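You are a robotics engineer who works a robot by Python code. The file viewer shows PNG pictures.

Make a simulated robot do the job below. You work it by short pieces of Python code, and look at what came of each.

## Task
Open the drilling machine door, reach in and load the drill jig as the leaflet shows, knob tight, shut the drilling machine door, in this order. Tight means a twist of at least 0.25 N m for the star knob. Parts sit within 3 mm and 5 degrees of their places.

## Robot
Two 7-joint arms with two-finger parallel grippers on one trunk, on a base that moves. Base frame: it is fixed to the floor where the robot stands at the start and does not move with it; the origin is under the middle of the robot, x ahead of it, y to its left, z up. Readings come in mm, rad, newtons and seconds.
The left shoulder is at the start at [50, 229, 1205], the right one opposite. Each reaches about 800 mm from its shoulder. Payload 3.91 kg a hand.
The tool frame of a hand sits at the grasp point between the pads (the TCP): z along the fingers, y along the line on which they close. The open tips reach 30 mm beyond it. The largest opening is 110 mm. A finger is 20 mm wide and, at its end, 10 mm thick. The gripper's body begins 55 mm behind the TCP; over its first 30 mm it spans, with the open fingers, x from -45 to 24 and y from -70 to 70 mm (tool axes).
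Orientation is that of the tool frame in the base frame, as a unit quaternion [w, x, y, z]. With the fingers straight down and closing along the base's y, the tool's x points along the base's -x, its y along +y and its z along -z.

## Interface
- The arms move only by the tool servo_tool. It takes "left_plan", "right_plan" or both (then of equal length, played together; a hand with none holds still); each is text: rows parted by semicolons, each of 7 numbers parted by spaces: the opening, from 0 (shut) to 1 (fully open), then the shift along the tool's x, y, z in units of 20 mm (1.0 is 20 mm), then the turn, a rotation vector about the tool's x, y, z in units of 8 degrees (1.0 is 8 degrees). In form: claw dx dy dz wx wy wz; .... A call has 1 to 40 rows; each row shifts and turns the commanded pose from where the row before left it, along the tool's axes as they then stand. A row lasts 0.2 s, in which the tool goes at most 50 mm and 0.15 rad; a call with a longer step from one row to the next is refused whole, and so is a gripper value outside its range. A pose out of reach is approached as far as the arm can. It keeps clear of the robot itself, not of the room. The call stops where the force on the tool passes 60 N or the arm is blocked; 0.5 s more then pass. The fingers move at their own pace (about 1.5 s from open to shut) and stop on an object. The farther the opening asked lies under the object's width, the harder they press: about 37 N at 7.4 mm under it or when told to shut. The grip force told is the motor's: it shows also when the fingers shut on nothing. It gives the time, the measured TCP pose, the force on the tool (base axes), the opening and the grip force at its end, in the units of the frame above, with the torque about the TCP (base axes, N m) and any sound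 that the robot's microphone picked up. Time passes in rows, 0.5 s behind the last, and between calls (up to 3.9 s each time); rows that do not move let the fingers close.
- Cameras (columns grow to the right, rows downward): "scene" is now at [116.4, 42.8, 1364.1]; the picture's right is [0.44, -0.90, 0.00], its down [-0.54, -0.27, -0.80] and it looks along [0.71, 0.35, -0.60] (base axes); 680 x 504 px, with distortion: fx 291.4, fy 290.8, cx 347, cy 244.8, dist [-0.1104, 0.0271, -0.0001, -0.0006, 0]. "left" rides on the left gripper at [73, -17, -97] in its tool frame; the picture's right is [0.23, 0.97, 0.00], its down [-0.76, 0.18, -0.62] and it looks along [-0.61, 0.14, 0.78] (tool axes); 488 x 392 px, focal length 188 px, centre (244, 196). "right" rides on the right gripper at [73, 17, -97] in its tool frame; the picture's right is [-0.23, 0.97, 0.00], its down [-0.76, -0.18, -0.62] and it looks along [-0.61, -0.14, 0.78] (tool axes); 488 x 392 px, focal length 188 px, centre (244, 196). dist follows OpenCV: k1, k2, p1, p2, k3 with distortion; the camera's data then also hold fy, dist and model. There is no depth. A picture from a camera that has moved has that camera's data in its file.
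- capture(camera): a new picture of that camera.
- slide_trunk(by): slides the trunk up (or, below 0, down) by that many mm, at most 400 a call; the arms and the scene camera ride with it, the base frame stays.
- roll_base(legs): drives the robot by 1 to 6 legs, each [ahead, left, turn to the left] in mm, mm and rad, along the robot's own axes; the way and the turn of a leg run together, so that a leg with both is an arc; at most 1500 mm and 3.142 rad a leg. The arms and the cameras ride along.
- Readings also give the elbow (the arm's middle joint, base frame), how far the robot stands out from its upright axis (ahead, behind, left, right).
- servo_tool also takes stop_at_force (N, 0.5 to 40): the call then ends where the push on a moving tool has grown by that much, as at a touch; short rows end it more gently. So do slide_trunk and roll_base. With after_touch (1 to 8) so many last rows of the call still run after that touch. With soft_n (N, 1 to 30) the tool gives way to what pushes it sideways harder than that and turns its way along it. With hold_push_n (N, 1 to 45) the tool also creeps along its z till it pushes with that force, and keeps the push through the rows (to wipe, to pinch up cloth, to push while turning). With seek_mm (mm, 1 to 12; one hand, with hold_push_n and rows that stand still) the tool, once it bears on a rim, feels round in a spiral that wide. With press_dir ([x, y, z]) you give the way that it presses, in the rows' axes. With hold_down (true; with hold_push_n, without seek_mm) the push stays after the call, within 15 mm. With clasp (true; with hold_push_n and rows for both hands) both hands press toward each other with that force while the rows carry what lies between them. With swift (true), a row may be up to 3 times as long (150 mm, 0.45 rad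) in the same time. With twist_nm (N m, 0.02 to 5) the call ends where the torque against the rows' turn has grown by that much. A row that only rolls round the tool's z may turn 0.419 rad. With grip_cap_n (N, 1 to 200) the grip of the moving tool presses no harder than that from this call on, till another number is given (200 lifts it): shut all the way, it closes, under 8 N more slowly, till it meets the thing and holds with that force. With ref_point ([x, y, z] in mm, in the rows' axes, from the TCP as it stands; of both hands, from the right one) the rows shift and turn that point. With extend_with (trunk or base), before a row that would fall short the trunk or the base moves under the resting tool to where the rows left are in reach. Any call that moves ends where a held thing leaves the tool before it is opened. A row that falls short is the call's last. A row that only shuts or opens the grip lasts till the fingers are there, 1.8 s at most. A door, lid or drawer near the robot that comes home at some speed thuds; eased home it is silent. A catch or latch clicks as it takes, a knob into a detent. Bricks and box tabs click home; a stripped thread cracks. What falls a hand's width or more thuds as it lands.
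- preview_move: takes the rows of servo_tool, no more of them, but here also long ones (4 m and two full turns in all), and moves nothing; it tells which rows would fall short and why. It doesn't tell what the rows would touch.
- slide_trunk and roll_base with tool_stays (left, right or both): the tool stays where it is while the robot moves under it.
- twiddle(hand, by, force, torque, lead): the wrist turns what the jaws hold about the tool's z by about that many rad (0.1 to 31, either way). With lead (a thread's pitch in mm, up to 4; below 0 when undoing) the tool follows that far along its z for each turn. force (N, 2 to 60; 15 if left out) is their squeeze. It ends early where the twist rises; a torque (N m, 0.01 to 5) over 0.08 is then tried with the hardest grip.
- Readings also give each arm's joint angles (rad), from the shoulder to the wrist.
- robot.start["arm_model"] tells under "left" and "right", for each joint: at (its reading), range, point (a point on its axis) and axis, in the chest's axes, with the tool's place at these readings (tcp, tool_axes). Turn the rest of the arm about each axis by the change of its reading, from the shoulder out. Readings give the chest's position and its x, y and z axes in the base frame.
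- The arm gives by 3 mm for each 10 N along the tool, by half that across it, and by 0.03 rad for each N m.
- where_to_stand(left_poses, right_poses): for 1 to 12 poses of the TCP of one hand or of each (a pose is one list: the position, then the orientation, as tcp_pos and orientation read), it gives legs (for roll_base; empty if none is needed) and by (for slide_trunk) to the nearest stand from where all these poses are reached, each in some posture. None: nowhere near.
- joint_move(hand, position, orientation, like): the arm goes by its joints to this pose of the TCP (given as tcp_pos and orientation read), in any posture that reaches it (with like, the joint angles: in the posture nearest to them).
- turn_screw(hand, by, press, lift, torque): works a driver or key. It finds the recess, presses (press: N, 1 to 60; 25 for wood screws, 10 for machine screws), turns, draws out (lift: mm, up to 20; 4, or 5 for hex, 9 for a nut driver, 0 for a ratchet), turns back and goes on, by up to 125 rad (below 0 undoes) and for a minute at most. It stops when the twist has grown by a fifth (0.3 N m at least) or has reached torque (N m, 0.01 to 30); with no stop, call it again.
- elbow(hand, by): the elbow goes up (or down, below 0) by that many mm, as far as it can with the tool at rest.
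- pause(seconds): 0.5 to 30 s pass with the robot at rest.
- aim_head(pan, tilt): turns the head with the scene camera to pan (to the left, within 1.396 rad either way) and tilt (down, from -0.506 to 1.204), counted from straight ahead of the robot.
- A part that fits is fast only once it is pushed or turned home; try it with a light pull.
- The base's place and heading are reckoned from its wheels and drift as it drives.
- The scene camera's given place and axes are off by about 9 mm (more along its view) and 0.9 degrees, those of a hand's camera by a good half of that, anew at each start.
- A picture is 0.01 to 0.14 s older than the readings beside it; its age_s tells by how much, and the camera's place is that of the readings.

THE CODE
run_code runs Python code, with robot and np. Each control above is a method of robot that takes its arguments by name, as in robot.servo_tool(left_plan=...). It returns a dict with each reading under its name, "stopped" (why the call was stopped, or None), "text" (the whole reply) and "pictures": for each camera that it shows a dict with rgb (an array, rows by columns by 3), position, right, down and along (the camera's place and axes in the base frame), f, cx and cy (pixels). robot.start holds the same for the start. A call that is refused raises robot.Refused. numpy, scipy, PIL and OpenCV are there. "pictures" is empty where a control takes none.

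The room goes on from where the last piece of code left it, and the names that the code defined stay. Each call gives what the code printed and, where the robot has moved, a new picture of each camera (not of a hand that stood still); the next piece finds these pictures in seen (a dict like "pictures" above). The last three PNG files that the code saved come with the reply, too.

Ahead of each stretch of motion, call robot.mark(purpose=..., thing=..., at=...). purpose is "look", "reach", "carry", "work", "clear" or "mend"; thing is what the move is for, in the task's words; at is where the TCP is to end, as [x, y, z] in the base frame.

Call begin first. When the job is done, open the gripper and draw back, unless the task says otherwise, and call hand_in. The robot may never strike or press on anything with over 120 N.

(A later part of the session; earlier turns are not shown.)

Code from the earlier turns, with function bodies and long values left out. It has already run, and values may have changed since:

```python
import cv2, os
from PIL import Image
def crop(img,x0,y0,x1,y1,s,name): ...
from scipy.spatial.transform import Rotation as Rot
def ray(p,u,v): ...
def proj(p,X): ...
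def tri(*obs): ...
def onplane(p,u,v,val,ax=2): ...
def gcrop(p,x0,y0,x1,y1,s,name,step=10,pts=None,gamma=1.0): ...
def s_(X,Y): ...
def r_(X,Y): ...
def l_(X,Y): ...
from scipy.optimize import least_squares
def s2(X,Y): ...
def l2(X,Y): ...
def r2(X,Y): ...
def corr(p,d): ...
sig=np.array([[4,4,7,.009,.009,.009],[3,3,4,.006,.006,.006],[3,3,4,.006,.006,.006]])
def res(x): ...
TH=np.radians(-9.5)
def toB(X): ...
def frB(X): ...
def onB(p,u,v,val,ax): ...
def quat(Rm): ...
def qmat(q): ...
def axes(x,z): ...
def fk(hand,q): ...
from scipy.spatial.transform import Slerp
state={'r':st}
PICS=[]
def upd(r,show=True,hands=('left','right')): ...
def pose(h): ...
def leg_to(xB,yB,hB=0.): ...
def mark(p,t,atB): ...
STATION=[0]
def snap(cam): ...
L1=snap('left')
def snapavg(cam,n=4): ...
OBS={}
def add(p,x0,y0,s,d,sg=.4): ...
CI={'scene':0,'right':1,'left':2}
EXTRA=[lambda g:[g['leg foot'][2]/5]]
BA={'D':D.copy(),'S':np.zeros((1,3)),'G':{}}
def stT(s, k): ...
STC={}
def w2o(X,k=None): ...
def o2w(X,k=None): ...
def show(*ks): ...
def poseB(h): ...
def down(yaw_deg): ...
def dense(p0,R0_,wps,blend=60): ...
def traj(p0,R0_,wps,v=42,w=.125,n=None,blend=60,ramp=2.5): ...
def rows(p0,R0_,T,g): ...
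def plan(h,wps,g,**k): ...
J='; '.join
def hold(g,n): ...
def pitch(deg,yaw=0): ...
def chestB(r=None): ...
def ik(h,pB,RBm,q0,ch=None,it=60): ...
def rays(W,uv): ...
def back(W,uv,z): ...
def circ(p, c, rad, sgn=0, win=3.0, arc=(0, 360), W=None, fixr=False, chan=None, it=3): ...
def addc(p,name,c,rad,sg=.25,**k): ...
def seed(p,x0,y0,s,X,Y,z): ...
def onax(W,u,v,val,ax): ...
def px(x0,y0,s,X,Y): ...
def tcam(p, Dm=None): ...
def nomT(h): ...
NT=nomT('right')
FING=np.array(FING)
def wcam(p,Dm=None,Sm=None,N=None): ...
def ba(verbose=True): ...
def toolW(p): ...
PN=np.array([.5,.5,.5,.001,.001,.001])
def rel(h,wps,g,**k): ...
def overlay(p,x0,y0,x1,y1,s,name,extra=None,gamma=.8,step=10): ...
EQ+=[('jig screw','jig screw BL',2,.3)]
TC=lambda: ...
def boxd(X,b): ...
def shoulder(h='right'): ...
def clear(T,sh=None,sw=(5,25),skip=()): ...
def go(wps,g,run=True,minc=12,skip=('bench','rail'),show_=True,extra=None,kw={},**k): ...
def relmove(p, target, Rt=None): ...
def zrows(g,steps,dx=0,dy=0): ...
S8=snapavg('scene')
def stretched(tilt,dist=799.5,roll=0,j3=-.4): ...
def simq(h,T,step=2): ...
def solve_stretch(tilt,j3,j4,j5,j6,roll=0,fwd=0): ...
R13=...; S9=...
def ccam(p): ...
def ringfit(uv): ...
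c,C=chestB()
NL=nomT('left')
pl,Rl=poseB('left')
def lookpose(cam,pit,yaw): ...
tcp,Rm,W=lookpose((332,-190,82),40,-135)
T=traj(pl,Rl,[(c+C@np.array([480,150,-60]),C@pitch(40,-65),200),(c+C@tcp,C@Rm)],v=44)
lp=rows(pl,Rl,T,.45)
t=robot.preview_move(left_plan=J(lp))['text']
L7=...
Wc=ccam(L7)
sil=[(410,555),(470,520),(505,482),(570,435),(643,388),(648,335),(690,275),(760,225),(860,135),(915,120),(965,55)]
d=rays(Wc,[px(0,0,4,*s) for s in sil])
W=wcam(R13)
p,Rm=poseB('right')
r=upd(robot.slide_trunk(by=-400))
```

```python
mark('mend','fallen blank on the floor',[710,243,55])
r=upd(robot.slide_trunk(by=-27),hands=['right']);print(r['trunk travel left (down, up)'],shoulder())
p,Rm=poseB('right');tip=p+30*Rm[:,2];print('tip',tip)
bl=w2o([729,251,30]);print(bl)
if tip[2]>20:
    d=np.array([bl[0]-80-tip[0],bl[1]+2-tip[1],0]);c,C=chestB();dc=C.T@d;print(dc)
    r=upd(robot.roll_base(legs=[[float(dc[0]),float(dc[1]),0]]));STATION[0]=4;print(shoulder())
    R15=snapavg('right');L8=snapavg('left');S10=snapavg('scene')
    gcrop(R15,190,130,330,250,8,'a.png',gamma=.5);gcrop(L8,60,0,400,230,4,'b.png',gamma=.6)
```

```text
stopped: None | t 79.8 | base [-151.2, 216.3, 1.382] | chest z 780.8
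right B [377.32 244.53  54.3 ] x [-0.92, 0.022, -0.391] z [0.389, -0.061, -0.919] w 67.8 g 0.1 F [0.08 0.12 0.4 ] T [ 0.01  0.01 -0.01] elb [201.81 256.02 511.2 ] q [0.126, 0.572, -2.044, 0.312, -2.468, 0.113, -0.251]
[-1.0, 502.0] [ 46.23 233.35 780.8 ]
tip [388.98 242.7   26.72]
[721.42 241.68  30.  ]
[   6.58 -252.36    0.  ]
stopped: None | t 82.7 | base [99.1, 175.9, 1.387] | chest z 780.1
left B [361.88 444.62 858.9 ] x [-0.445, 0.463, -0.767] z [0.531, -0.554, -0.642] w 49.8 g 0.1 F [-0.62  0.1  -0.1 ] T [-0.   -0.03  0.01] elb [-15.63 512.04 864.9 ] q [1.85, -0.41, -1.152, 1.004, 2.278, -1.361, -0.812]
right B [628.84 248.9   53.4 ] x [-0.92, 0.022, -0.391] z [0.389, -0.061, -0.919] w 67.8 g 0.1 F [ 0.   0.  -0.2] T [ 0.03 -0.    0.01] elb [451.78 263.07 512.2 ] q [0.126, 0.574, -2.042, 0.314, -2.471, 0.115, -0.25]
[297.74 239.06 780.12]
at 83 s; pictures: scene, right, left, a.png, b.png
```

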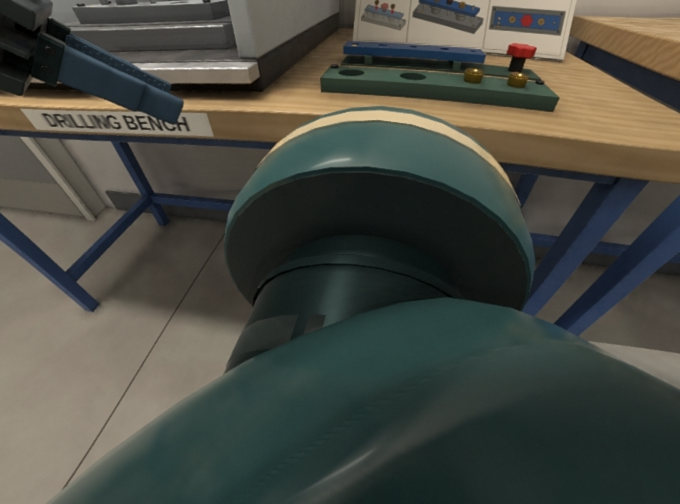

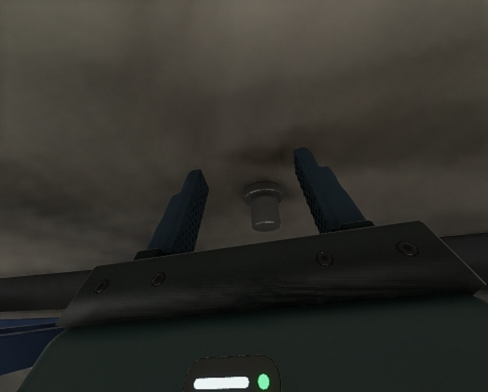

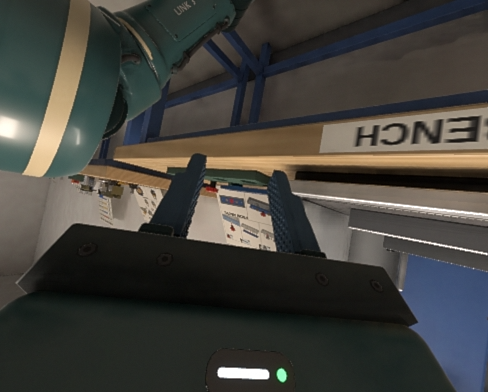

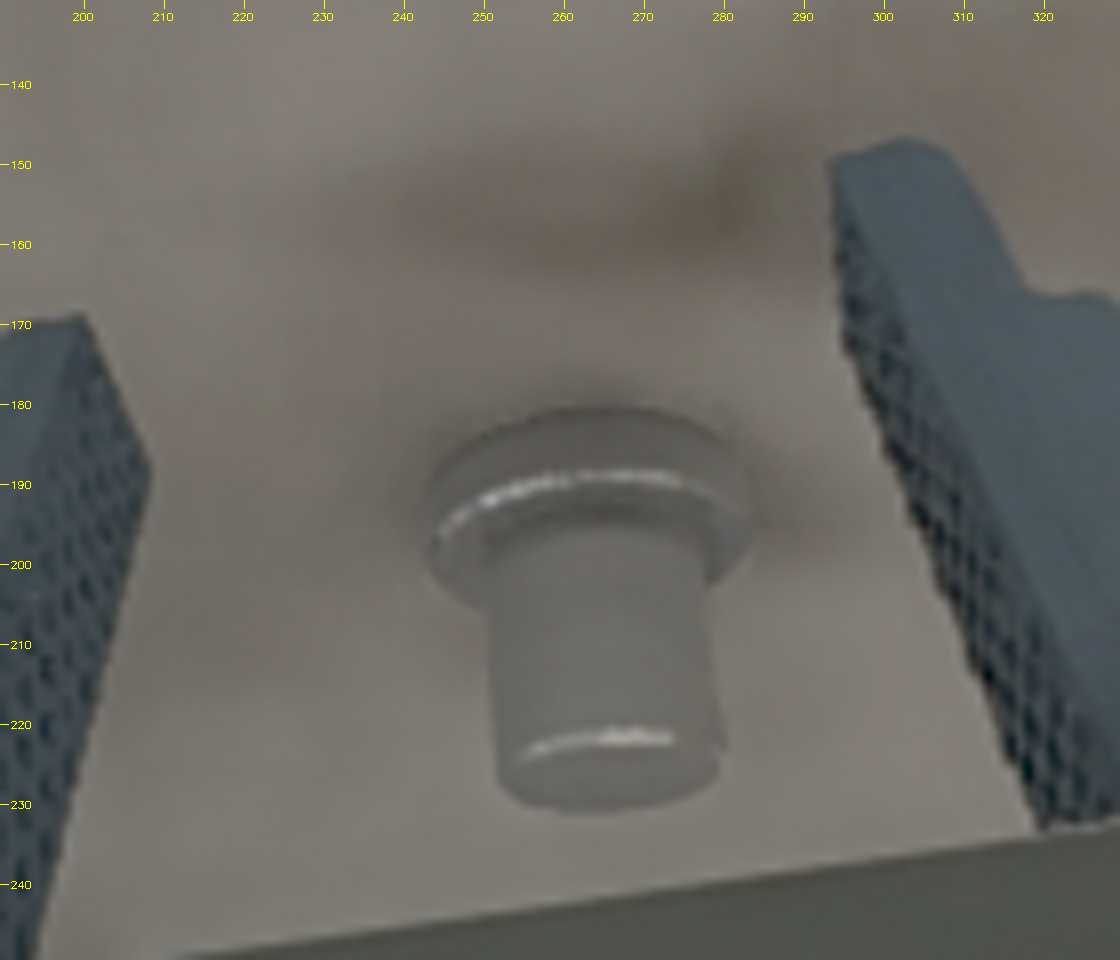

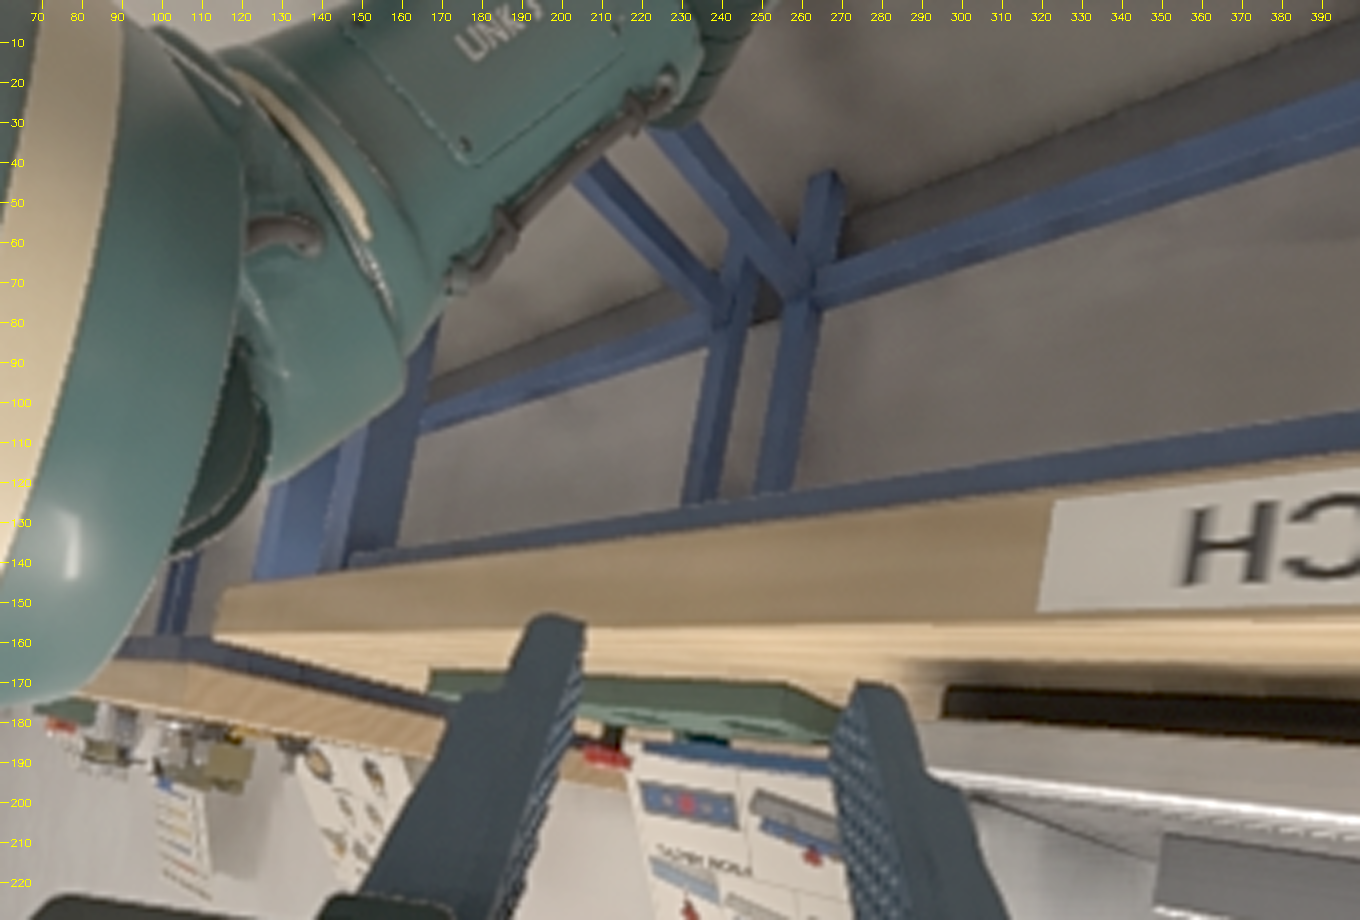

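```python
def ocam(p):
    q=corr(p,BA['D'][CI[p['cam']]]);q['position']=toB(q['position'])
    for a in('right','down','along'): q[a]=toB(q[a])
    return q
def otool(p):
    W=ocam(p);T_=corr(NT,BA['D'][1]);Rm=np.stack([W['right'],W['down'],W['along']],1)@np.stack([T_['right'],T_['down'],T_['along']],1).T
    return W['position']-Rm@T_['position'],Rm
W=ocam(R15)
for z in (-1,0,1,2,3):
    c0=back(W,[px(190,130,8,588,480)],z)[0]
    c1,rad,e,E=circ(R15,c0,23.5,W=W,win=2,arc=(105,255),sgn=1);print('floor rim',c1,rad,e)
for z in (43,45,47):
    c0=back(W,[px(190,130,8,609,773)],z)[0];print('stem top seed',c0,np.linalg.norm(back(W,[px(190,130,8,496,778)],z)-back(W,[px(190,130,8,722,762)],z)))
t,Rm=otool(R15);tip=t+30*Rm[:,2];print('tip',tip,'corners',[(tip+sx*10*Rm[:,0]+sy*w*Rm[:,1]).round(1).tolist() for sx in(1,-1) for sy,w in((1,44),(-1,44))])
add(L8,60,0,4,{'label R top':(1038,611),'bench FR':(212,640)},.5)
gcrop(S10,0,40,600,170,2.5,'a.png',gamma=.7,step=20)
W=ocam(L8);print('edge L',[onax(W,*px(60,0,4,*s),792.4,2) for s in [(1038,611),(700,624),(212,640)]])
W=ocam(S10);print('edge S',[onax(W,*s,792.4,2) for s in [(205,113.5),(560,140)]])
```

```text
floor rim [724.98 246.75  -1.  ] 24.094175571194732 0.12951577829296568
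floor rim [723.22 246.96   0.  ] 23.884409471506324 0.1436011032988631
floor rim [721.43 247.18   1.  ] 23.64788205241751 0.16725619751041165
floor rim [719.68 247.4    2.  ] 23.441590280992056 0.1595859684635812
floor rim [717.85 247.59   3.  ] 23.189275812365096 0.14621255735821848
stem top seed [726.92 246.33  43.  ] 31.352296941950517
stem top seed [721.1  247.04  45.  ] 30.444396045693445
stem top seed [715.27 247.75  47.  ] 29.536495149436377
tip [640.2  247.59  27.06] corners [[632.9, 291.7, 21.2], [629.1, 203.9, 25.1], [651.3, 291.3, 29.0], [647.5, 203.5, 32.9]]
edge L [array([471.55, 454.8 , 792.4 ]), array([476.26, 327.71, 792.4 ]), array([ 490.31, -246.37,  792.4 ])]
edge S [array([467.7 , 459.95, 792.4 ]), array([466.19,  53.53, 792.4 ])]
at 83 s; pictures: a.png
```

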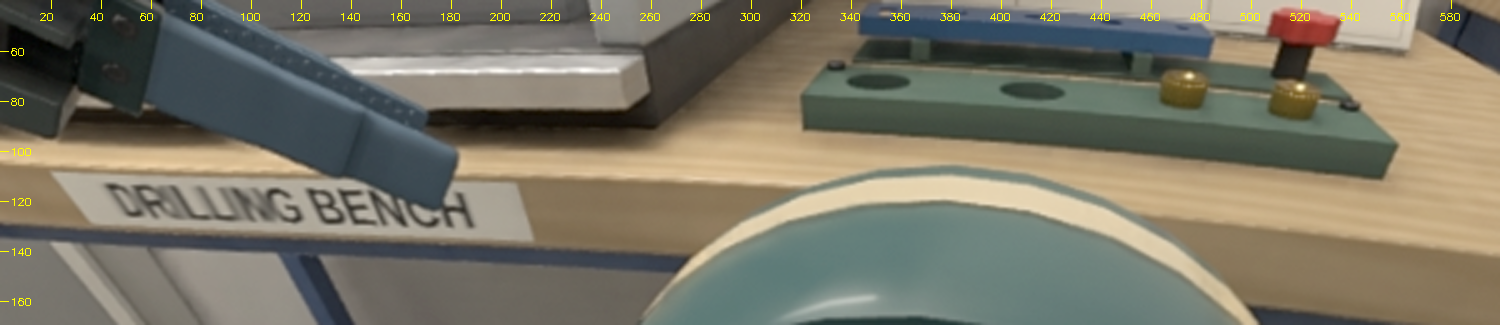

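```python
rp=rel('right',[[6,0,1]],.62,n=3);t=robot.preview_move(right_plan=J(rp))['text'];print(t)
mark('mend','fallen blank on the floor',[713,249,55])
if t.startswith('every'): r=upd(robot.servo_tool(right_plan=J(rp)),hands=['right'])
p,Rm=poseB('right');tip=p+30*Rm[:,2];print(tip)
c,C=chestB();dc=C.T@np.array([725-tip[0],246.9-tip[1],0]);print(dc)
if abs(dc[1])<86 and tip[2]>23:
    r=upd(robot.roll_base(legs=[[float(dc[0]),float(dc[1]),0]],stop_at_force=8));STATION[0]=5;print(shoulder())
    R16=snapavg('right');L9=snapavg('left')
    gcrop(R16,180,100,330,230,8,'a.png',gamma=.5);gcrop(L9,60,0,400,230,4,'b.png',gamma=.6)
```

```text
every row is in reach
stopped: None | t 83.7 | base [99.3, 175.8, 1.387] | chest z 779.7
right B [634.93 249.51  55.1 ] x [-0.921, 0.021, -0.389] z [0.387, -0.059, -0.92] w 67.8 g 0.0 F [-0.36 -0.26  0.  ] T [-0.02 -0.02 -0.01] elb [445.11 257.49 508.1 ] q [0.122, 0.543, -2.182, 0.239, -2.133, 0.065, -0.452]
  > right joints allow a turn about the tool's z of: [4.887, -3.142]
[646.53 247.76  27.49]
[  0.85 -78.47   0.  ]
stopped: None | t 85.7 | base [176.1, 164.0, 1.384] | chest z 780.1
left B [439.44 442.19 857.8 ] x [-0.445, 0.465, -0.766] z [0.528, -0.554, -0.643] w 49.8 g 0.1 F [-0.71 -0.02 -0.1 ] T [ 0.   -0.02  0.  ] elb [ 62.37 506.44 865.4 ] q [1.85, -0.41, -1.15, 1.002, 2.278, -1.361, -0.812]
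right B [713.33 245.7   55.5 ] x [-0.921, 0.025, -0.389] z [0.387, -0.059, -0.92] w 67.8 g 0.0 F [ 0.02 -0.1   0.3 ] T [-0.    0.01  0.  ] elb [522.28 253.78 508.9 ] q [0.124, 0.543, -2.18, 0.241, -2.135, 0.065, -0.449]
[376.47 237.61 780.03]
at 86 s; pictures: scene, right, left, a.png, b.png
```

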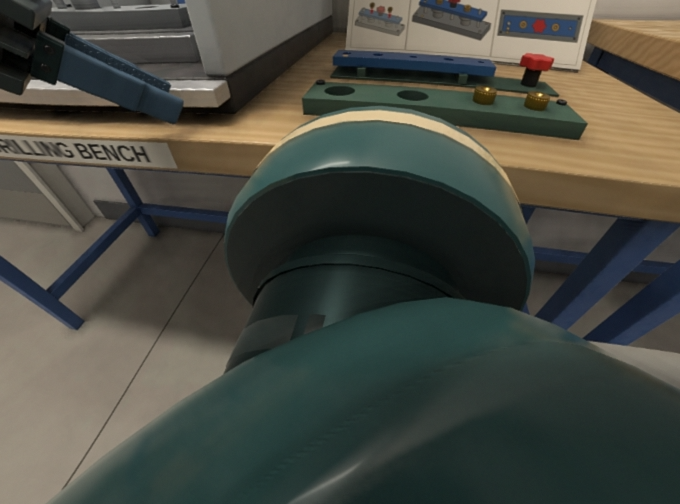

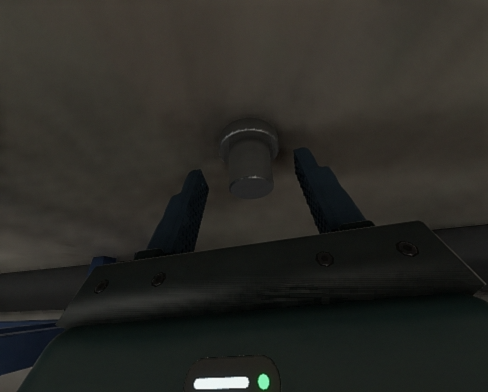

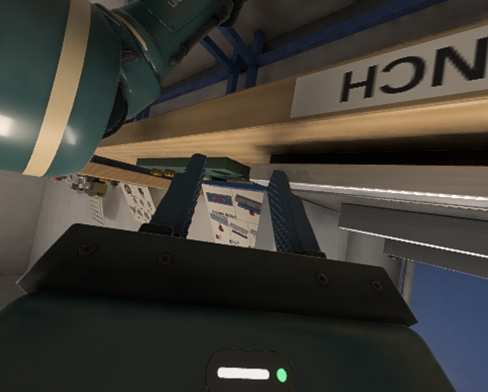

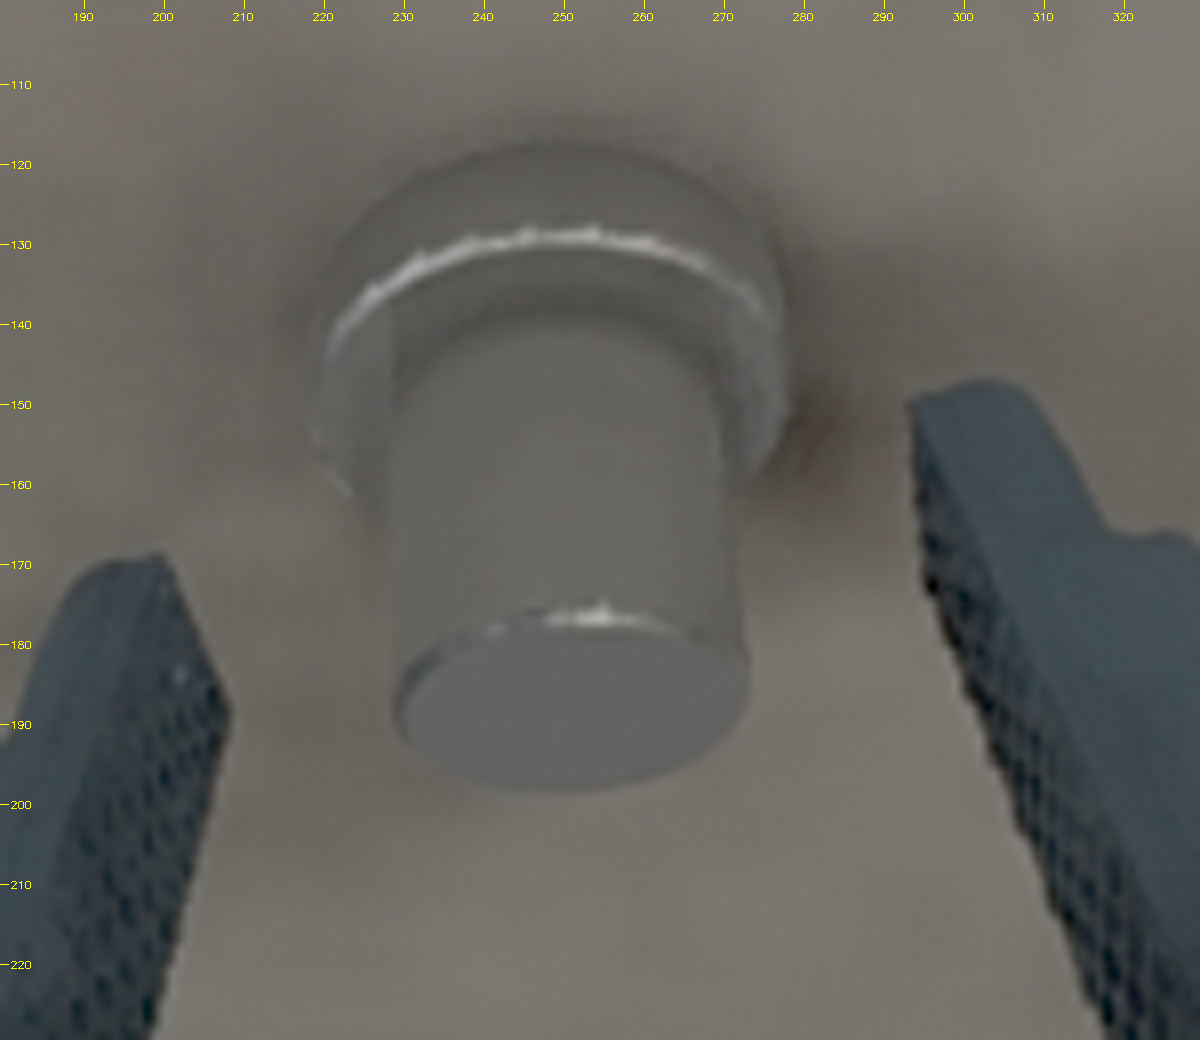

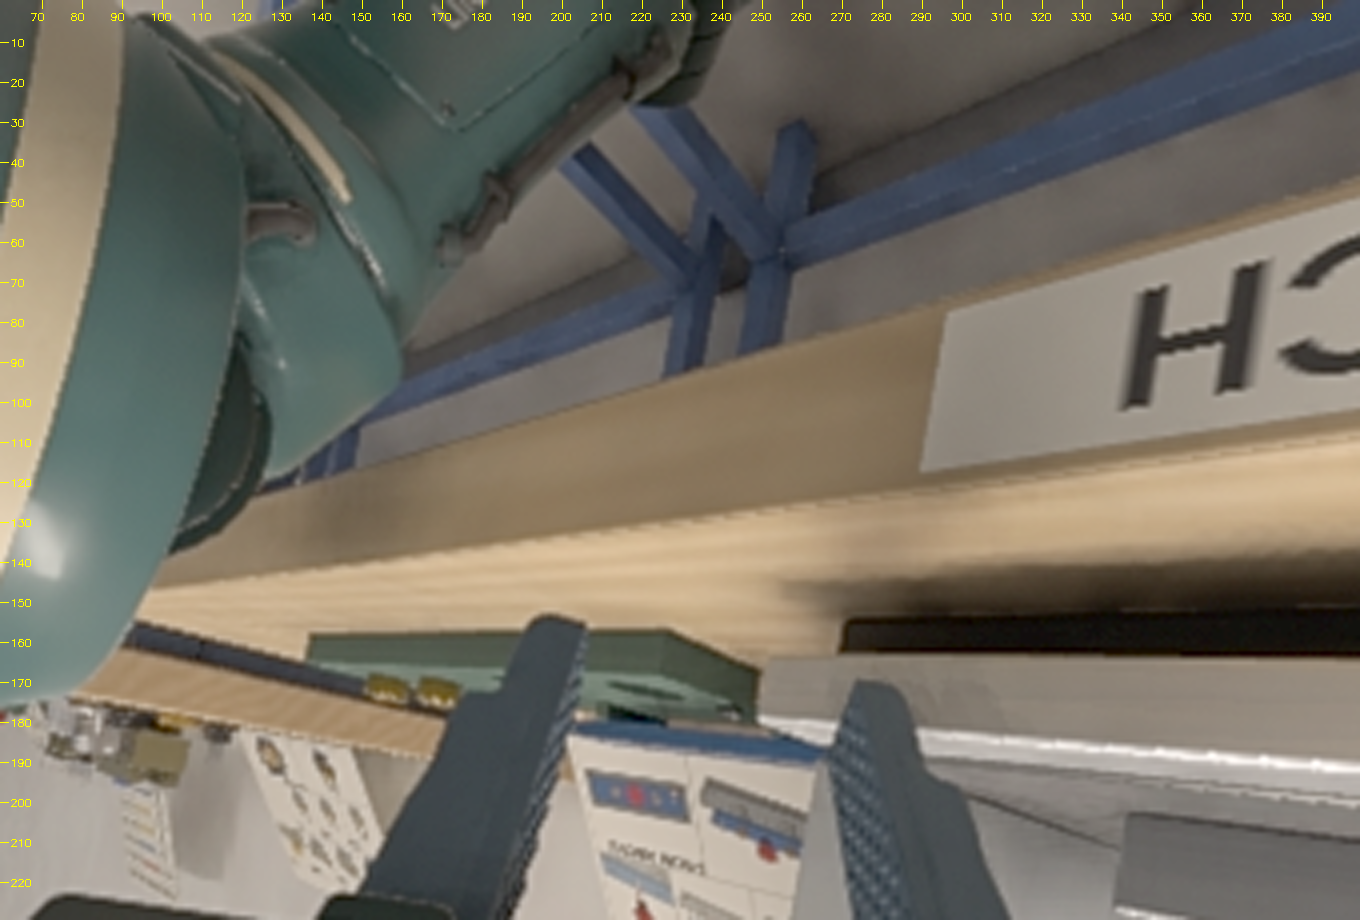

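```python
W=ocam(R16);t,Rm=otool(R16)
for z in (0,1,2):
    c0=back(W,[px(180,100,8,552,305)],z)[0]
    c1,rad,e,E=circ(R16,c0,23.5,W=W,win=2.5,arc=(115,245),sgn=1);print('floor rim',c1,rad,e)
for z in (43,44,45,46):
    c0=back(W,[px(180,100,8,574,700)],z)[0];c2,rad,e,E=circ(R16,c0,15,W=W,win=1.5,arc=(-80,80),sgn=1);print('stem top',c2,rad,e,'tool',(c2-t)@Rm,(c2-[0,0,17]-t)@Rm)
Wc=ccam(L9);d=rays(Wc,[px(60,0,4,*s) for s in [(260,493),(400,452),(700,370),(1000,283)]])
print('lower edge',[(Wc['position']+di*((760-780-Wc['position'][2])/di[2])).round().tolist() for di in d])
```

```text
floor rim [719.05 248.6    0.  ] 22.675816443770426 0.31023838712144425
floor rim [717.99 248.78   1.  ] 22.414437847785422 0.3092295827722893
floor rim [716.9  248.93   2.  ] 22.154181081233737 0.2974153679943381
stem top [725.36 246.26  43.  ] 15.82133669516836 0.15064746526002892 tool [-6.91  0.72 15.44] [-0.29  1.49 31.08]
stem top [723.67 246.58  44.  ] 15.613135146576335 0.12641954928816101 tool [-5.73  0.93 13.85] [ 0.89  1.69 29.49]
stem top [722.02 246.91  45.  ] 15.349917731510068 0.1365230738754999 tool [-4.6   1.13 12.27] [ 2.02  1.9  27.91]
stem top [720.38 247.23  46.  ] 15.10686822019587 0.1441665721787917 tool [-3.47  1.33 10.7 ] [ 3.15  2.1  26.34]
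lower edge [[-44.0, -315.0, -20.0], [74.0, -314.0, -20.0], [207.0, -315.0, -20.0], [278.0, -315.0, -20.0]]
at 86 s; pictures: none, as the robot has not moved
```

```python
mark('mend','fallen blank on the floor',[713,247,61])
rp=['0.5 0 0.05 0 0 0 0']+hold(0,1)+rel('right',[[0,0,6]],0,n=3)
print(robot.preview_move(right_plan=J(rp))['text'])
r=upd(robot.servo_tool(right_plan=J(rp)),hands=['right'])
R17=snapavg('right');gcrop(R17,180,100,330,230,8,'a.png',gamma=.5)
```

```text
every row is in reach
stopped: None | t 87.8 | base [175.8, 164.1, 1.384] | chest z 780.4
right B [712.28 246.54  61.9 ] x [-0.92, 0.023, -0.39] z [0.389, -0.057, -0.92] w 31.7 g 37.0 F [ 0.89  0.15 -3.8 ] T [0.01 0.08 0.01] elb [550.98 260.41 525.6 ] q [0.129, 0.656, -1.911, 0.442, -2.67, 0.169, -0.185]
  > right joints allow a turn about the tool's z of: [4.538, -3.491]
at 88 s; pictures: scene, right, a.png
```

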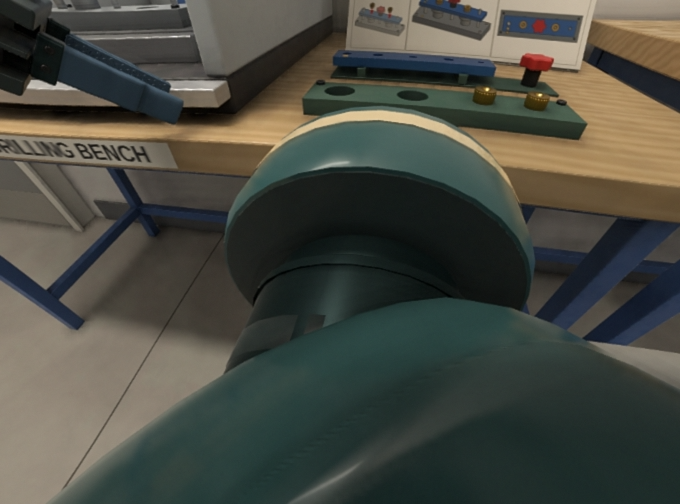

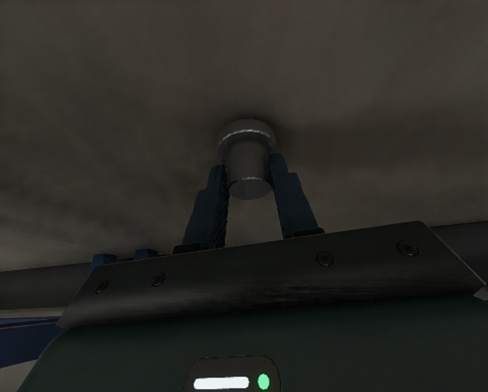

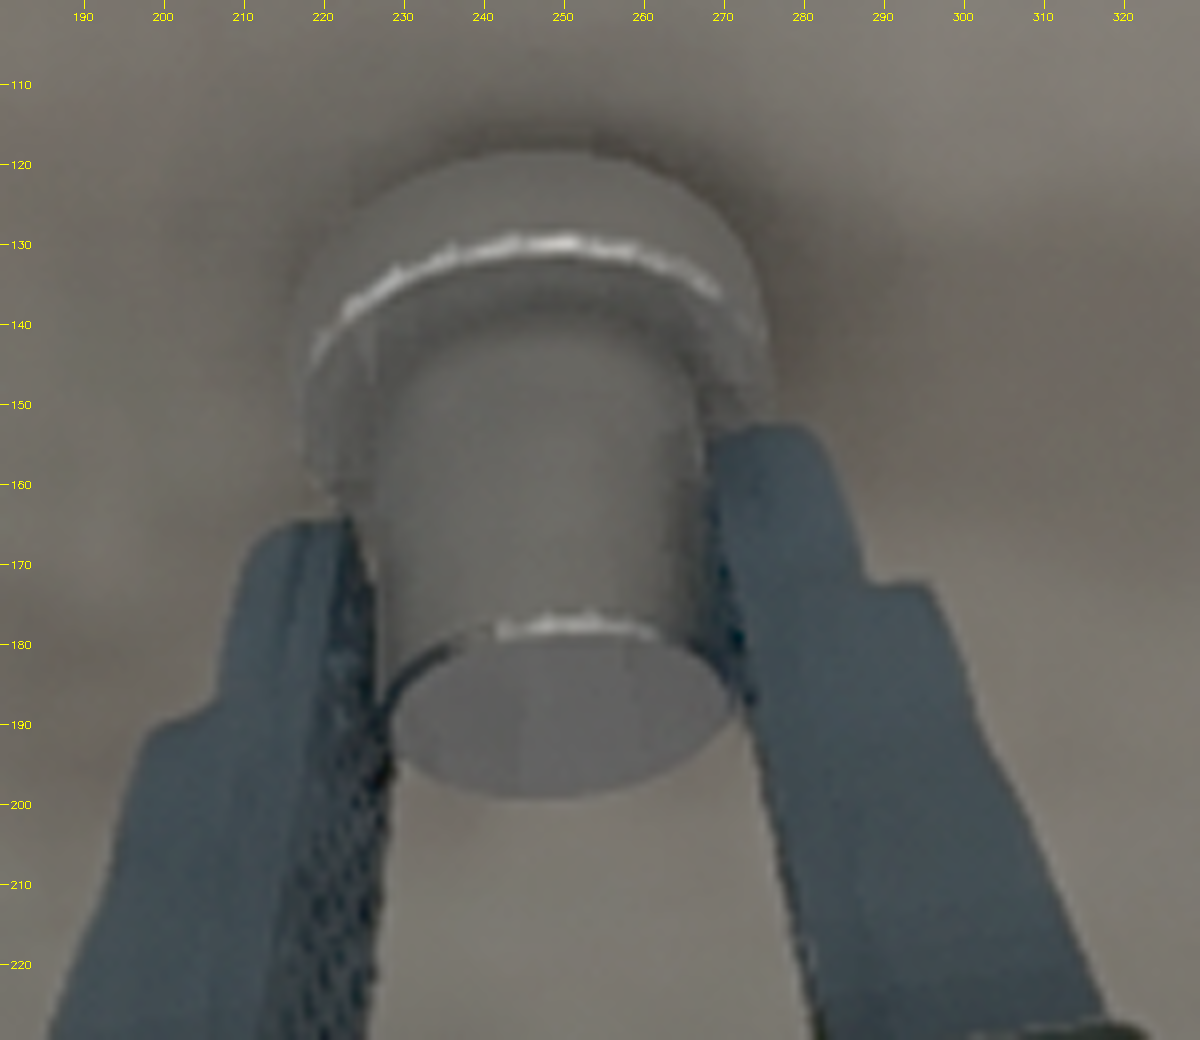

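```python
mark('mend','fallen blank',[380,400,1000])
x,y,h_=state['r']['robot x, y, heading'];l1=[0.,290.,0.]
x2,y2=x-290*np.sin(h_),y+290*np.cos(h_);Tg=frB([-60,425,0]);phi=TH+np.radians(-.4)-h_
d=Rot.from_rotvec([0,0,-h_-phi/2]).apply(Tg-[x2,y2,0])/np.sinc(phi/2/np.pi)
r=upd(robot.roll_base(legs=[l1,[float(d[0]),float(d[1]),float(phi)]]));STATION[0]=6
print(toB(r['robot x, y, heading'][:2]+[0]),np.degrees(r['robot x, y, heading'][2]-TH))
if r['stopped'] is None and r['right_width']>30:
    r=upd(robot.slide_trunk(by=400),hands=['right'])
```

```text
stopped: None | t 94.8 | base [17.3, 428.8, -0.195] | chest z 781.0
left B [194.76 128.51 858.6 ] x [0.468, 0.441, -0.766] z [-0.558, -0.524, -0.643] w 49.8 g 0.0 F [-0.03 -0.41  0.5 ] T [ 0.04  0.03 -0.01] elb [267.16 504.11 864.3 ] q [1.85, -0.41, -1.152, 1.004, 2.278, -1.361, -0.812]
right B [  -1.72 -141.22   61.5 ] x [0.029, 0.921, -0.387] z [-0.058, -0.385, -0.921] w 31.7 g 37.0 F [ 0.28  0.15 -3.9 ] T [ 0.06 -0.01  0.  ] elb [ 10.71  18.42 524.7 ] q [0.129, 0.654, -1.911, 0.44, -2.669, 0.168, -0.185]
  > cut short: leg 2
[-53.71 425.77   0.  ] -1.6726770050510527
stopped: None | t 100.2 | base [17.4, 428.8, -0.195] | chest z 1180.7
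right B [  -1.57 -140.28  461.7 ] x [0.03, 0.921, -0.388] z [-0.061, -0.386, -0.921] w 31.4 g 36.6 F [-0.74  0.18 -3.8 ] T [ 0.04 -0.    0.02] elb [ 12.02  19.05 924.7 ] q [0.133, 0.66, -1.915, 0.454, -2.688, 0.175, -0.164]
at 100 s; pictures: scene, right, left
```

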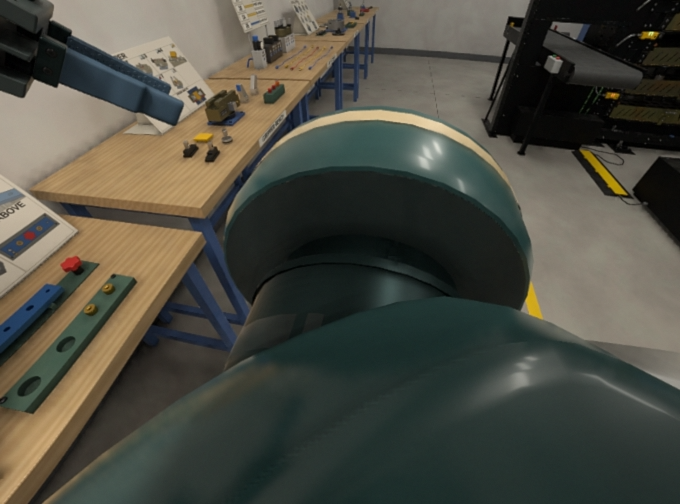

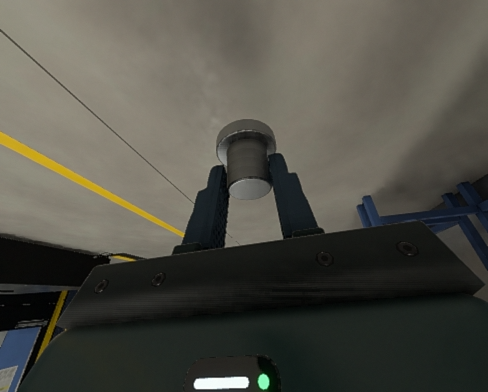

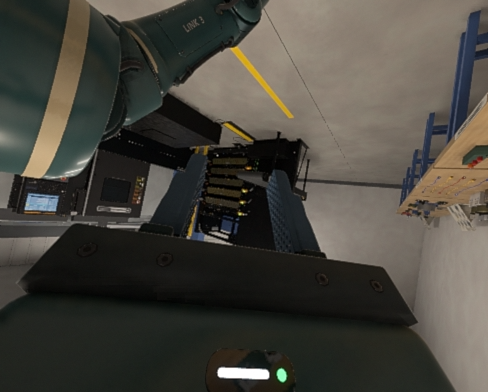

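```python
c,C=chestB();pr,Rr=poseB('right');pl,Rl=poseB('left')
Hc=np.array([385,-30,-170.]);a15=np.radians(15)
RRh=axes([0,-np.sin(a15),np.cos(a15)],[0,np.cos(a15),np.sin(a15)]);aT=np.array([.39,0,.921]);ax=RRh@aT
prh=Hc-RRh@np.array([11.5,0,54.4])
TR=traj(pr,Rr,[(c+C@np.array([330,-400,-500]),C@axes([0,1,0],[.1,0.1,-1]),200),(c+C@prh,C@RRh)],v=38,w=.11,ramp=4)
print(len(TR),robot.preview_move(right_plan=J(rows(pr,Rr,TR,0)))['text'][:200]);simq('right',TR,4)
for xd in ([-1,0,0],[1,0,0]):
    RLh=axes(xd,-ax);TL=traj(pl,Rl,[(c+C@np.array([400,60,-10]),Slerp([0,1],Rot.from_matrix([Rl,C@RLh]))(.8).as_matrix(),100),(c+C@(Hc+65*ax),C@RLh)],n=len(TR))
    print(robot.preview_move(right_plan=J(rows(pr,Rr,TR,0)),left_plan=J(rows(pl,Rl,TL,.62)))['text'][:200]);simq('left',TL,6)
gcrop(L7,175,140,235,200,12,'a.png',gamma=.6);gcrop(L7,250,155,310,215,12,'b.png',gamma=.6)
Image.fromarray(np.concatenate([np.array(Image.open('a.png')),np.array(Image.open('b.png'))],1)).save('a.png')
gcrop(L1,130,130,190,190,12,'b.png',gamma=.6);gcrop(L1,280,160,340,220,12,'c.png',gamma=.6)
Image.fromarray(np.concatenate([np.array(Image.open('b.png')),np.array(Image.open('c.png'))],1)).save('b.png');os.remove('c.png')
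```

```text
30 every row is in reach
4 [  51.45 -109.35  505.19] [ 0.32  0.92 -1.9   0.98 -2.76  0.34 -0.19] 0.0 elb [ 39.76 -43.   986.68]
8 [156.26 -46.37 592.81] [ 0.73  1.14 -2.04  1.45 -2.42  0.42 -0.51] 0.0 elb [  71.59  -82.79 1066.71]
12 [239.32  33.36 688.99] [ 1.04  1.25 -2.04  1.76 -2.08  0.55 -0.79] 0.0 elb [  75.25  -97.01 1115.24]
16 [276.    98.25 758.09] [ 1.12  1.3  -1.93  1.76 -1.17  0.57 -1.54] 0.0 elb [  68.87 -101.66 1129.85]
20 [297.47 173.98 832.39] [ 1.02  1.27 -1.73  1.77 -0.59  0.72 -1.92] 0.0 elb [  73.55  -98.7  1120.87]
24 [313.74 253.9  908.92] [ 0.92  1.16 -1.56  1.78 -0.17  0.84 -2.13] 0.0 elb [  94.63  -85.08 1094.4 ]
28 [327.97 323.84 975.88] [ 0.82  0.98 -1.41  1.78  0.11  0.9  -2.26] 0.0 elb [ 123.45  -55.51 1053.04]
30 [330.   333.83 985.44] [ 0.8   0.94 -1.39  1.78  0.14  0.9  -2.28] 0.0 elb [ 128.06  -49.15 1045.81]
every row is in reach
6 [ 228.34  203.53 1239.07] [ 1.74 -0.07 -1.21  1.41  2.3  -1.19 -0.44] 0.0 elb [ 305.33  601.85 1240.12]
12 [ 270.41  297.21 1215.28] [ 1.68  0.31 -1.27  1.72  2.33 -1.05 -0.07] 0.0 elb [ 305.51  718.7  1220.64]
18 [ 312.29  390.43 1191.45] [ 1.67  0.65 -1.34  1.88  2.37 -1.    0.23] 0.0 elb [ 266.93  816.07 1211.36]
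24 [ 336.21  443.25 1152.24] [ 1.7   0.85 -1.47  1.98  2.32 -0.91  0.58] 0.0 elb [ 229.15  864.92 1211.72]
30 [ 333.1   434.59 1050.65] [ 1.68  0.84 -1.74  2.09  2.04 -0.62  0.99] 0.0 elb [ 231.63  863.56 1201.15]
every row is in reach
6 [ 229.12  205.28 1238.62] [ 1.77 -0.12 -1.17  1.36  2.19 -1.32 -0.9 ] 0.0 elb [ 300.26  586.52 1249.77]
12 [ 272.19  301.17 1214.27] [ 1.67  0.2  -1.14  1.67  2.09 -1.32 -1.11] 0.0 elb [ 310.68  687.37 1221.04]
18 [ 315.16  396.82 1189.36] [ 1.54  0.52 -1.06  1.85  2.03 -1.34 -1.44] 0.0 elb [ 287.23  781.45 1182.22]
24 [ 339.    449.18 1133.54] [ 1.33  0.74 -1.01  1.99  1.92 -1.23 -1.81] 0.0 elb [ 246.77  841.13 1133.11]
30 [ 333.1   434.59 1050.65] [ 1.11  0.78 -1.08  2.09  1.7  -1.01 -1.99] 0.0 elb [ 224.43  850.69 1086.47]
at 100 s; pictures: scene, a.png, b.png
```

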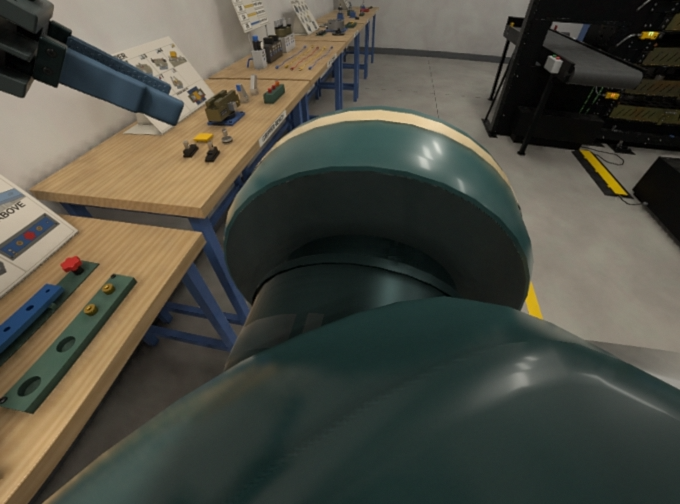

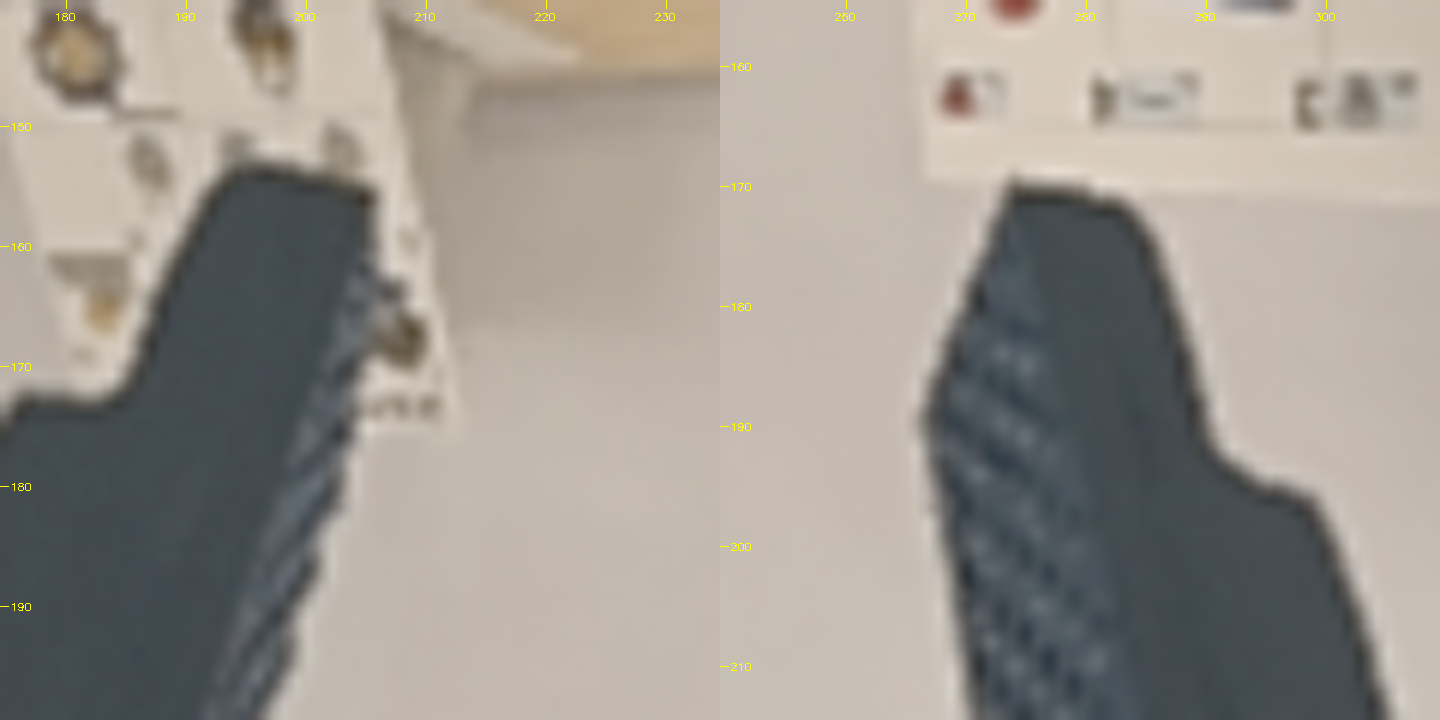

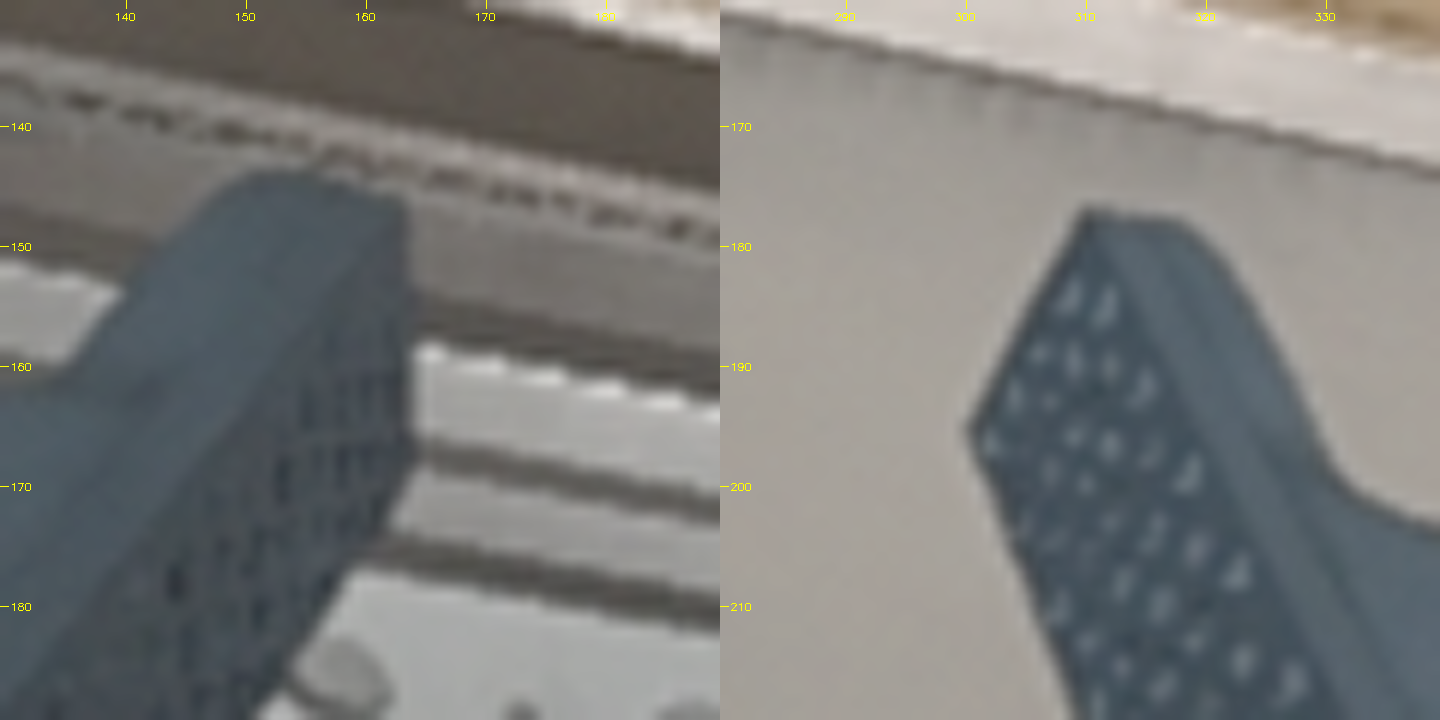

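```python
RLh=axes([-1,0,0],-ax);TL=traj(pl,Rl,[(c+C@np.array([400,60,-10]),Slerp([0,1],Rot.from_matrix([Rl,C@RLh]))(.8).as_matrix(),100),(c+C@(Hc+65*ax),C@RLh)],n=len(TR))
mark('mend','fallen blank, passed to the left hand',TL[-1][0])
r=upd(robot.servo_tool(right_plan=J(rows(pr,Rr,TR,0)),left_plan=J(rows(pl,Rl,TL,np.linspace(.45,.64,len(TL))))))
mark('look','blank and drill jig',TL[-1][0])
r=upd(robot.aim_head(pan=-.05,tilt=.72),show=False)
L10=snapavg('left');R18=snapavg('right');S11=snapavg('scene')
FINGL=np.array([(1,-1,49.8,*px(175,140,12,377,190)),(1,1,49.8,*px(250,155,12,1011-720,178)),(-1,1,49.8,*px(250,155,12,920-720,418)),
 (1,-1,110,*px(130,130,12,406,201)),(-1,-1,110,*px(130,130,12,418,462)),(1,1,110,*px(280,160,12,1086-720,205)),(-1,1,110,*px(280,160,12,966-720,430))])
def ba(verbose=True):
    for p in PICS:
        if p['stn'] not in STC: STC[p['stn']]=toB(list(p['r']['robot x, y, heading'][:2])+[0])
    ns=max(STC)+1
    S=np.array([BA['S'][min(i,len(BA['S'])-1)] for i in range(ns)])
    nm=[k for k in OBS if len(OBS[k])>=2]
    X=np.array([BA['G'][k] if k in BA['G'] else tri(*[(wcam(PICS[i],BA['D'],S),u,v) for i,(u,v,_) in OBS[k].items()])[0] for k in nm])
    by={}
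    for j,k in enumerate(nm):
        for i,o in OBS[k].items(): by.setdefault(i,[]).append((j,*o))
    by={i:np.array(v) for i,v in by.items()};ids=list(by);a0=18;a1=a0+3*(ns-1);a2=a1+3;a3=a2+6*len(ids)
    def un(x): return x[:18].reshape(3,6),np.r_[np.zeros(3),x[a0:a1]].reshape(-1,3),x[a1:a2],x[a2:a3].reshape(-1,6),x[a3:].reshape(-1,3)
    def fo(x):
        Dm,Sm,F,N,X=un(x);r=[(Dm/sig).ravel(),(np.diff(Sm,axis=0)/[5,5,.007]).ravel(),(N/PN).ravel(),(F-[10,0,30])/[.6,.7,.6]]
        for FG,N_,d in ((FING,NT,Dm[1]),(FINGL,NL,Dm[2])):
            r.append(((proj(corr(N_,d),np.c_[FG[:,0]*F[0],FG[:,1]*(FG[:,2]/2+F[1]),0*FG[:,0]+F[2]])-FG[:,3:])/.4).ravel())
        g=dict(zip(nm,X))
        r.append([(g[a][c]-g[b][c])/s for a,b,c,s in EQ if a in g and b in g])
        for e in EXTRA: r.append(e(g))
        return np.concatenate(r)
    def fp(x,n):
        Dm,Sm,F,N,X=un(x);i=ids[n];o=by[i]
        return ((proj(wcam(PICS[i],Dm,Sm,N[n]),X[o[:,0].astype(int)])-o[:,1:3])/o[:,3:4]).ravel()
    f=lambda x:np.concatenate([fo(x)]+[fp(x,n) for n in range(len(ids))])
    xs=np.r_[sig.ravel(),np.tile([4,4,.006],ns-1),np.ones(3),np.tile(PN,len(ids)),np.ones(X.size)*2]
    def jac(x):
        h=xs*1e-4;I=np.eye(len(x));f0=fo(x);Jm=[np.stack([(fo(x+h[k]*I[k])-f0)/h[k] for k in range(len(x))],1)]
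        for n,i in enumerate(ids):
            p=PICS[i];f0=fp(x,n);Jn=np.zeros((len(f0),len(x)));c=CI[p['cam']]
            for k in list(range(6*c,6*c+6))+(list(range(a0+3*p['stn']-3,a0+3*p['stn'])) if p['stn'] else []): Jn[:,k]=(fp(x+h[k]*I[k],n)-f0)/h[k]
            Jn[:,a2+6*n:a2+6*n+6]=Jn[:,6*c:6*c+6]
            js=by[i][:,0].astype(int)
            for d in range(3):
                e=np.zeros(len(x));e[a3+d::3]=1e-3;df=((fp(x+e,n)-f0)/1e-3).reshape(-1,2)
                for m,j in enumerate(js): Jn[2*m:2*m+2,a3+3*j+d]=df[m]
            Jm.append(Jn)
        return np.concatenate(Jm)
    x0=np.r_[BA['D'].ravel(),S[1:].ravel(),BA['F'],np.array([BA['N'].get(i,np.zeros(6)) for i in ids]).ravel(),X.ravel()]
    so=least_squares(f,x0,jac=jac,loss='soft_l1',x_scale=xs,max_nfev=20,ftol=1e-4)
    Dm,Sm,F,N,X=un(so.x);BA.update(D=Dm,S=Sm,F=F,N=dict(zip(ids,N)),G=dict(zip(nm,X)))
    try: BA['sd']=dict(zip(nm,np.sqrt(np.diag(np.linalg.inv(so.jac.T@so.jac)))[a3:].reshape(-1,3)))
    except Exception: BA['sd']={}
    if verbose:
        print('cost',round(so.cost,1),'n',len(so.fun),'F',F,'D',np.c_[Dm[:,:3],np.degrees(Dm[:,3:])][1:].round(2).tolist(),'S',np.c_[Sm[:,:2],np.degrees(Sm[:,2])][-1])
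        for k in nm:
            for i,(u,v,s) in OBS[k].items():
                e=proj(wcam(PICS[i]),BA['G'][k])[0]-[u,v]
                if np.linalg.norm(e)>3*s: print('  outlier',k,i,e)
NL=nomT('left');NT=nomT('right');ba()
gcrop(L10,180,90,310,220,8,'a.png',gamma=.7);gcrop(R18,180,100,330,230,8,'b.png',gamma=.7);overlay(S11,150,100,560,400,3,'c.png',step=20)
```

```text
stopped: None | t 106.6 | base [17.4, 428.8, -0.195] | chest z 1179.8
left B [ 335.02  434.86 1051.2 ] x [-0.999, 0.039, 0.005] z [-0.034, -0.788, -0.615] w 69.9 g 0.0 F [-0.36  0.95 -0.6 ] T [-0.04  0.01 -0.02] elb [ 231.53  864.87 1198.6 ] q [1.662, 0.843, -1.716, 2.087, 2.042, -0.646, 0.988]
right B [330.83 333.88 984.1 ] x [-0.007, -0.262, 0.965] z [0.03, 0.965, 0.262] w 31.3 g 36.9 F [ 0.87 -0.36 -4.4 ] T [-0.08  0.03  0.  ] elb [ 124.88  -47.03 1040.  ] q [0.749, 0.939, -1.319, 1.777, 0.087, 0.901, -2.236]
  > left joints allow a turn about the tool's z of: [4.014, -2.618]
  > right joints allow a turn about the tool's z of: [5.76, -1.571]
cost 81.0 n 650 F [ 9.63  1.03 29.74] D [[-2.0, -1.37, 3.07, -0.15, -0.16, -0.07], [4.28, -2.6, -0.32, -0.12, 0.11, 0.01]] S [7.51 2.22 0.51]
at 108 s; pictures: scene, right, left, a.png, b.png, c.png
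```

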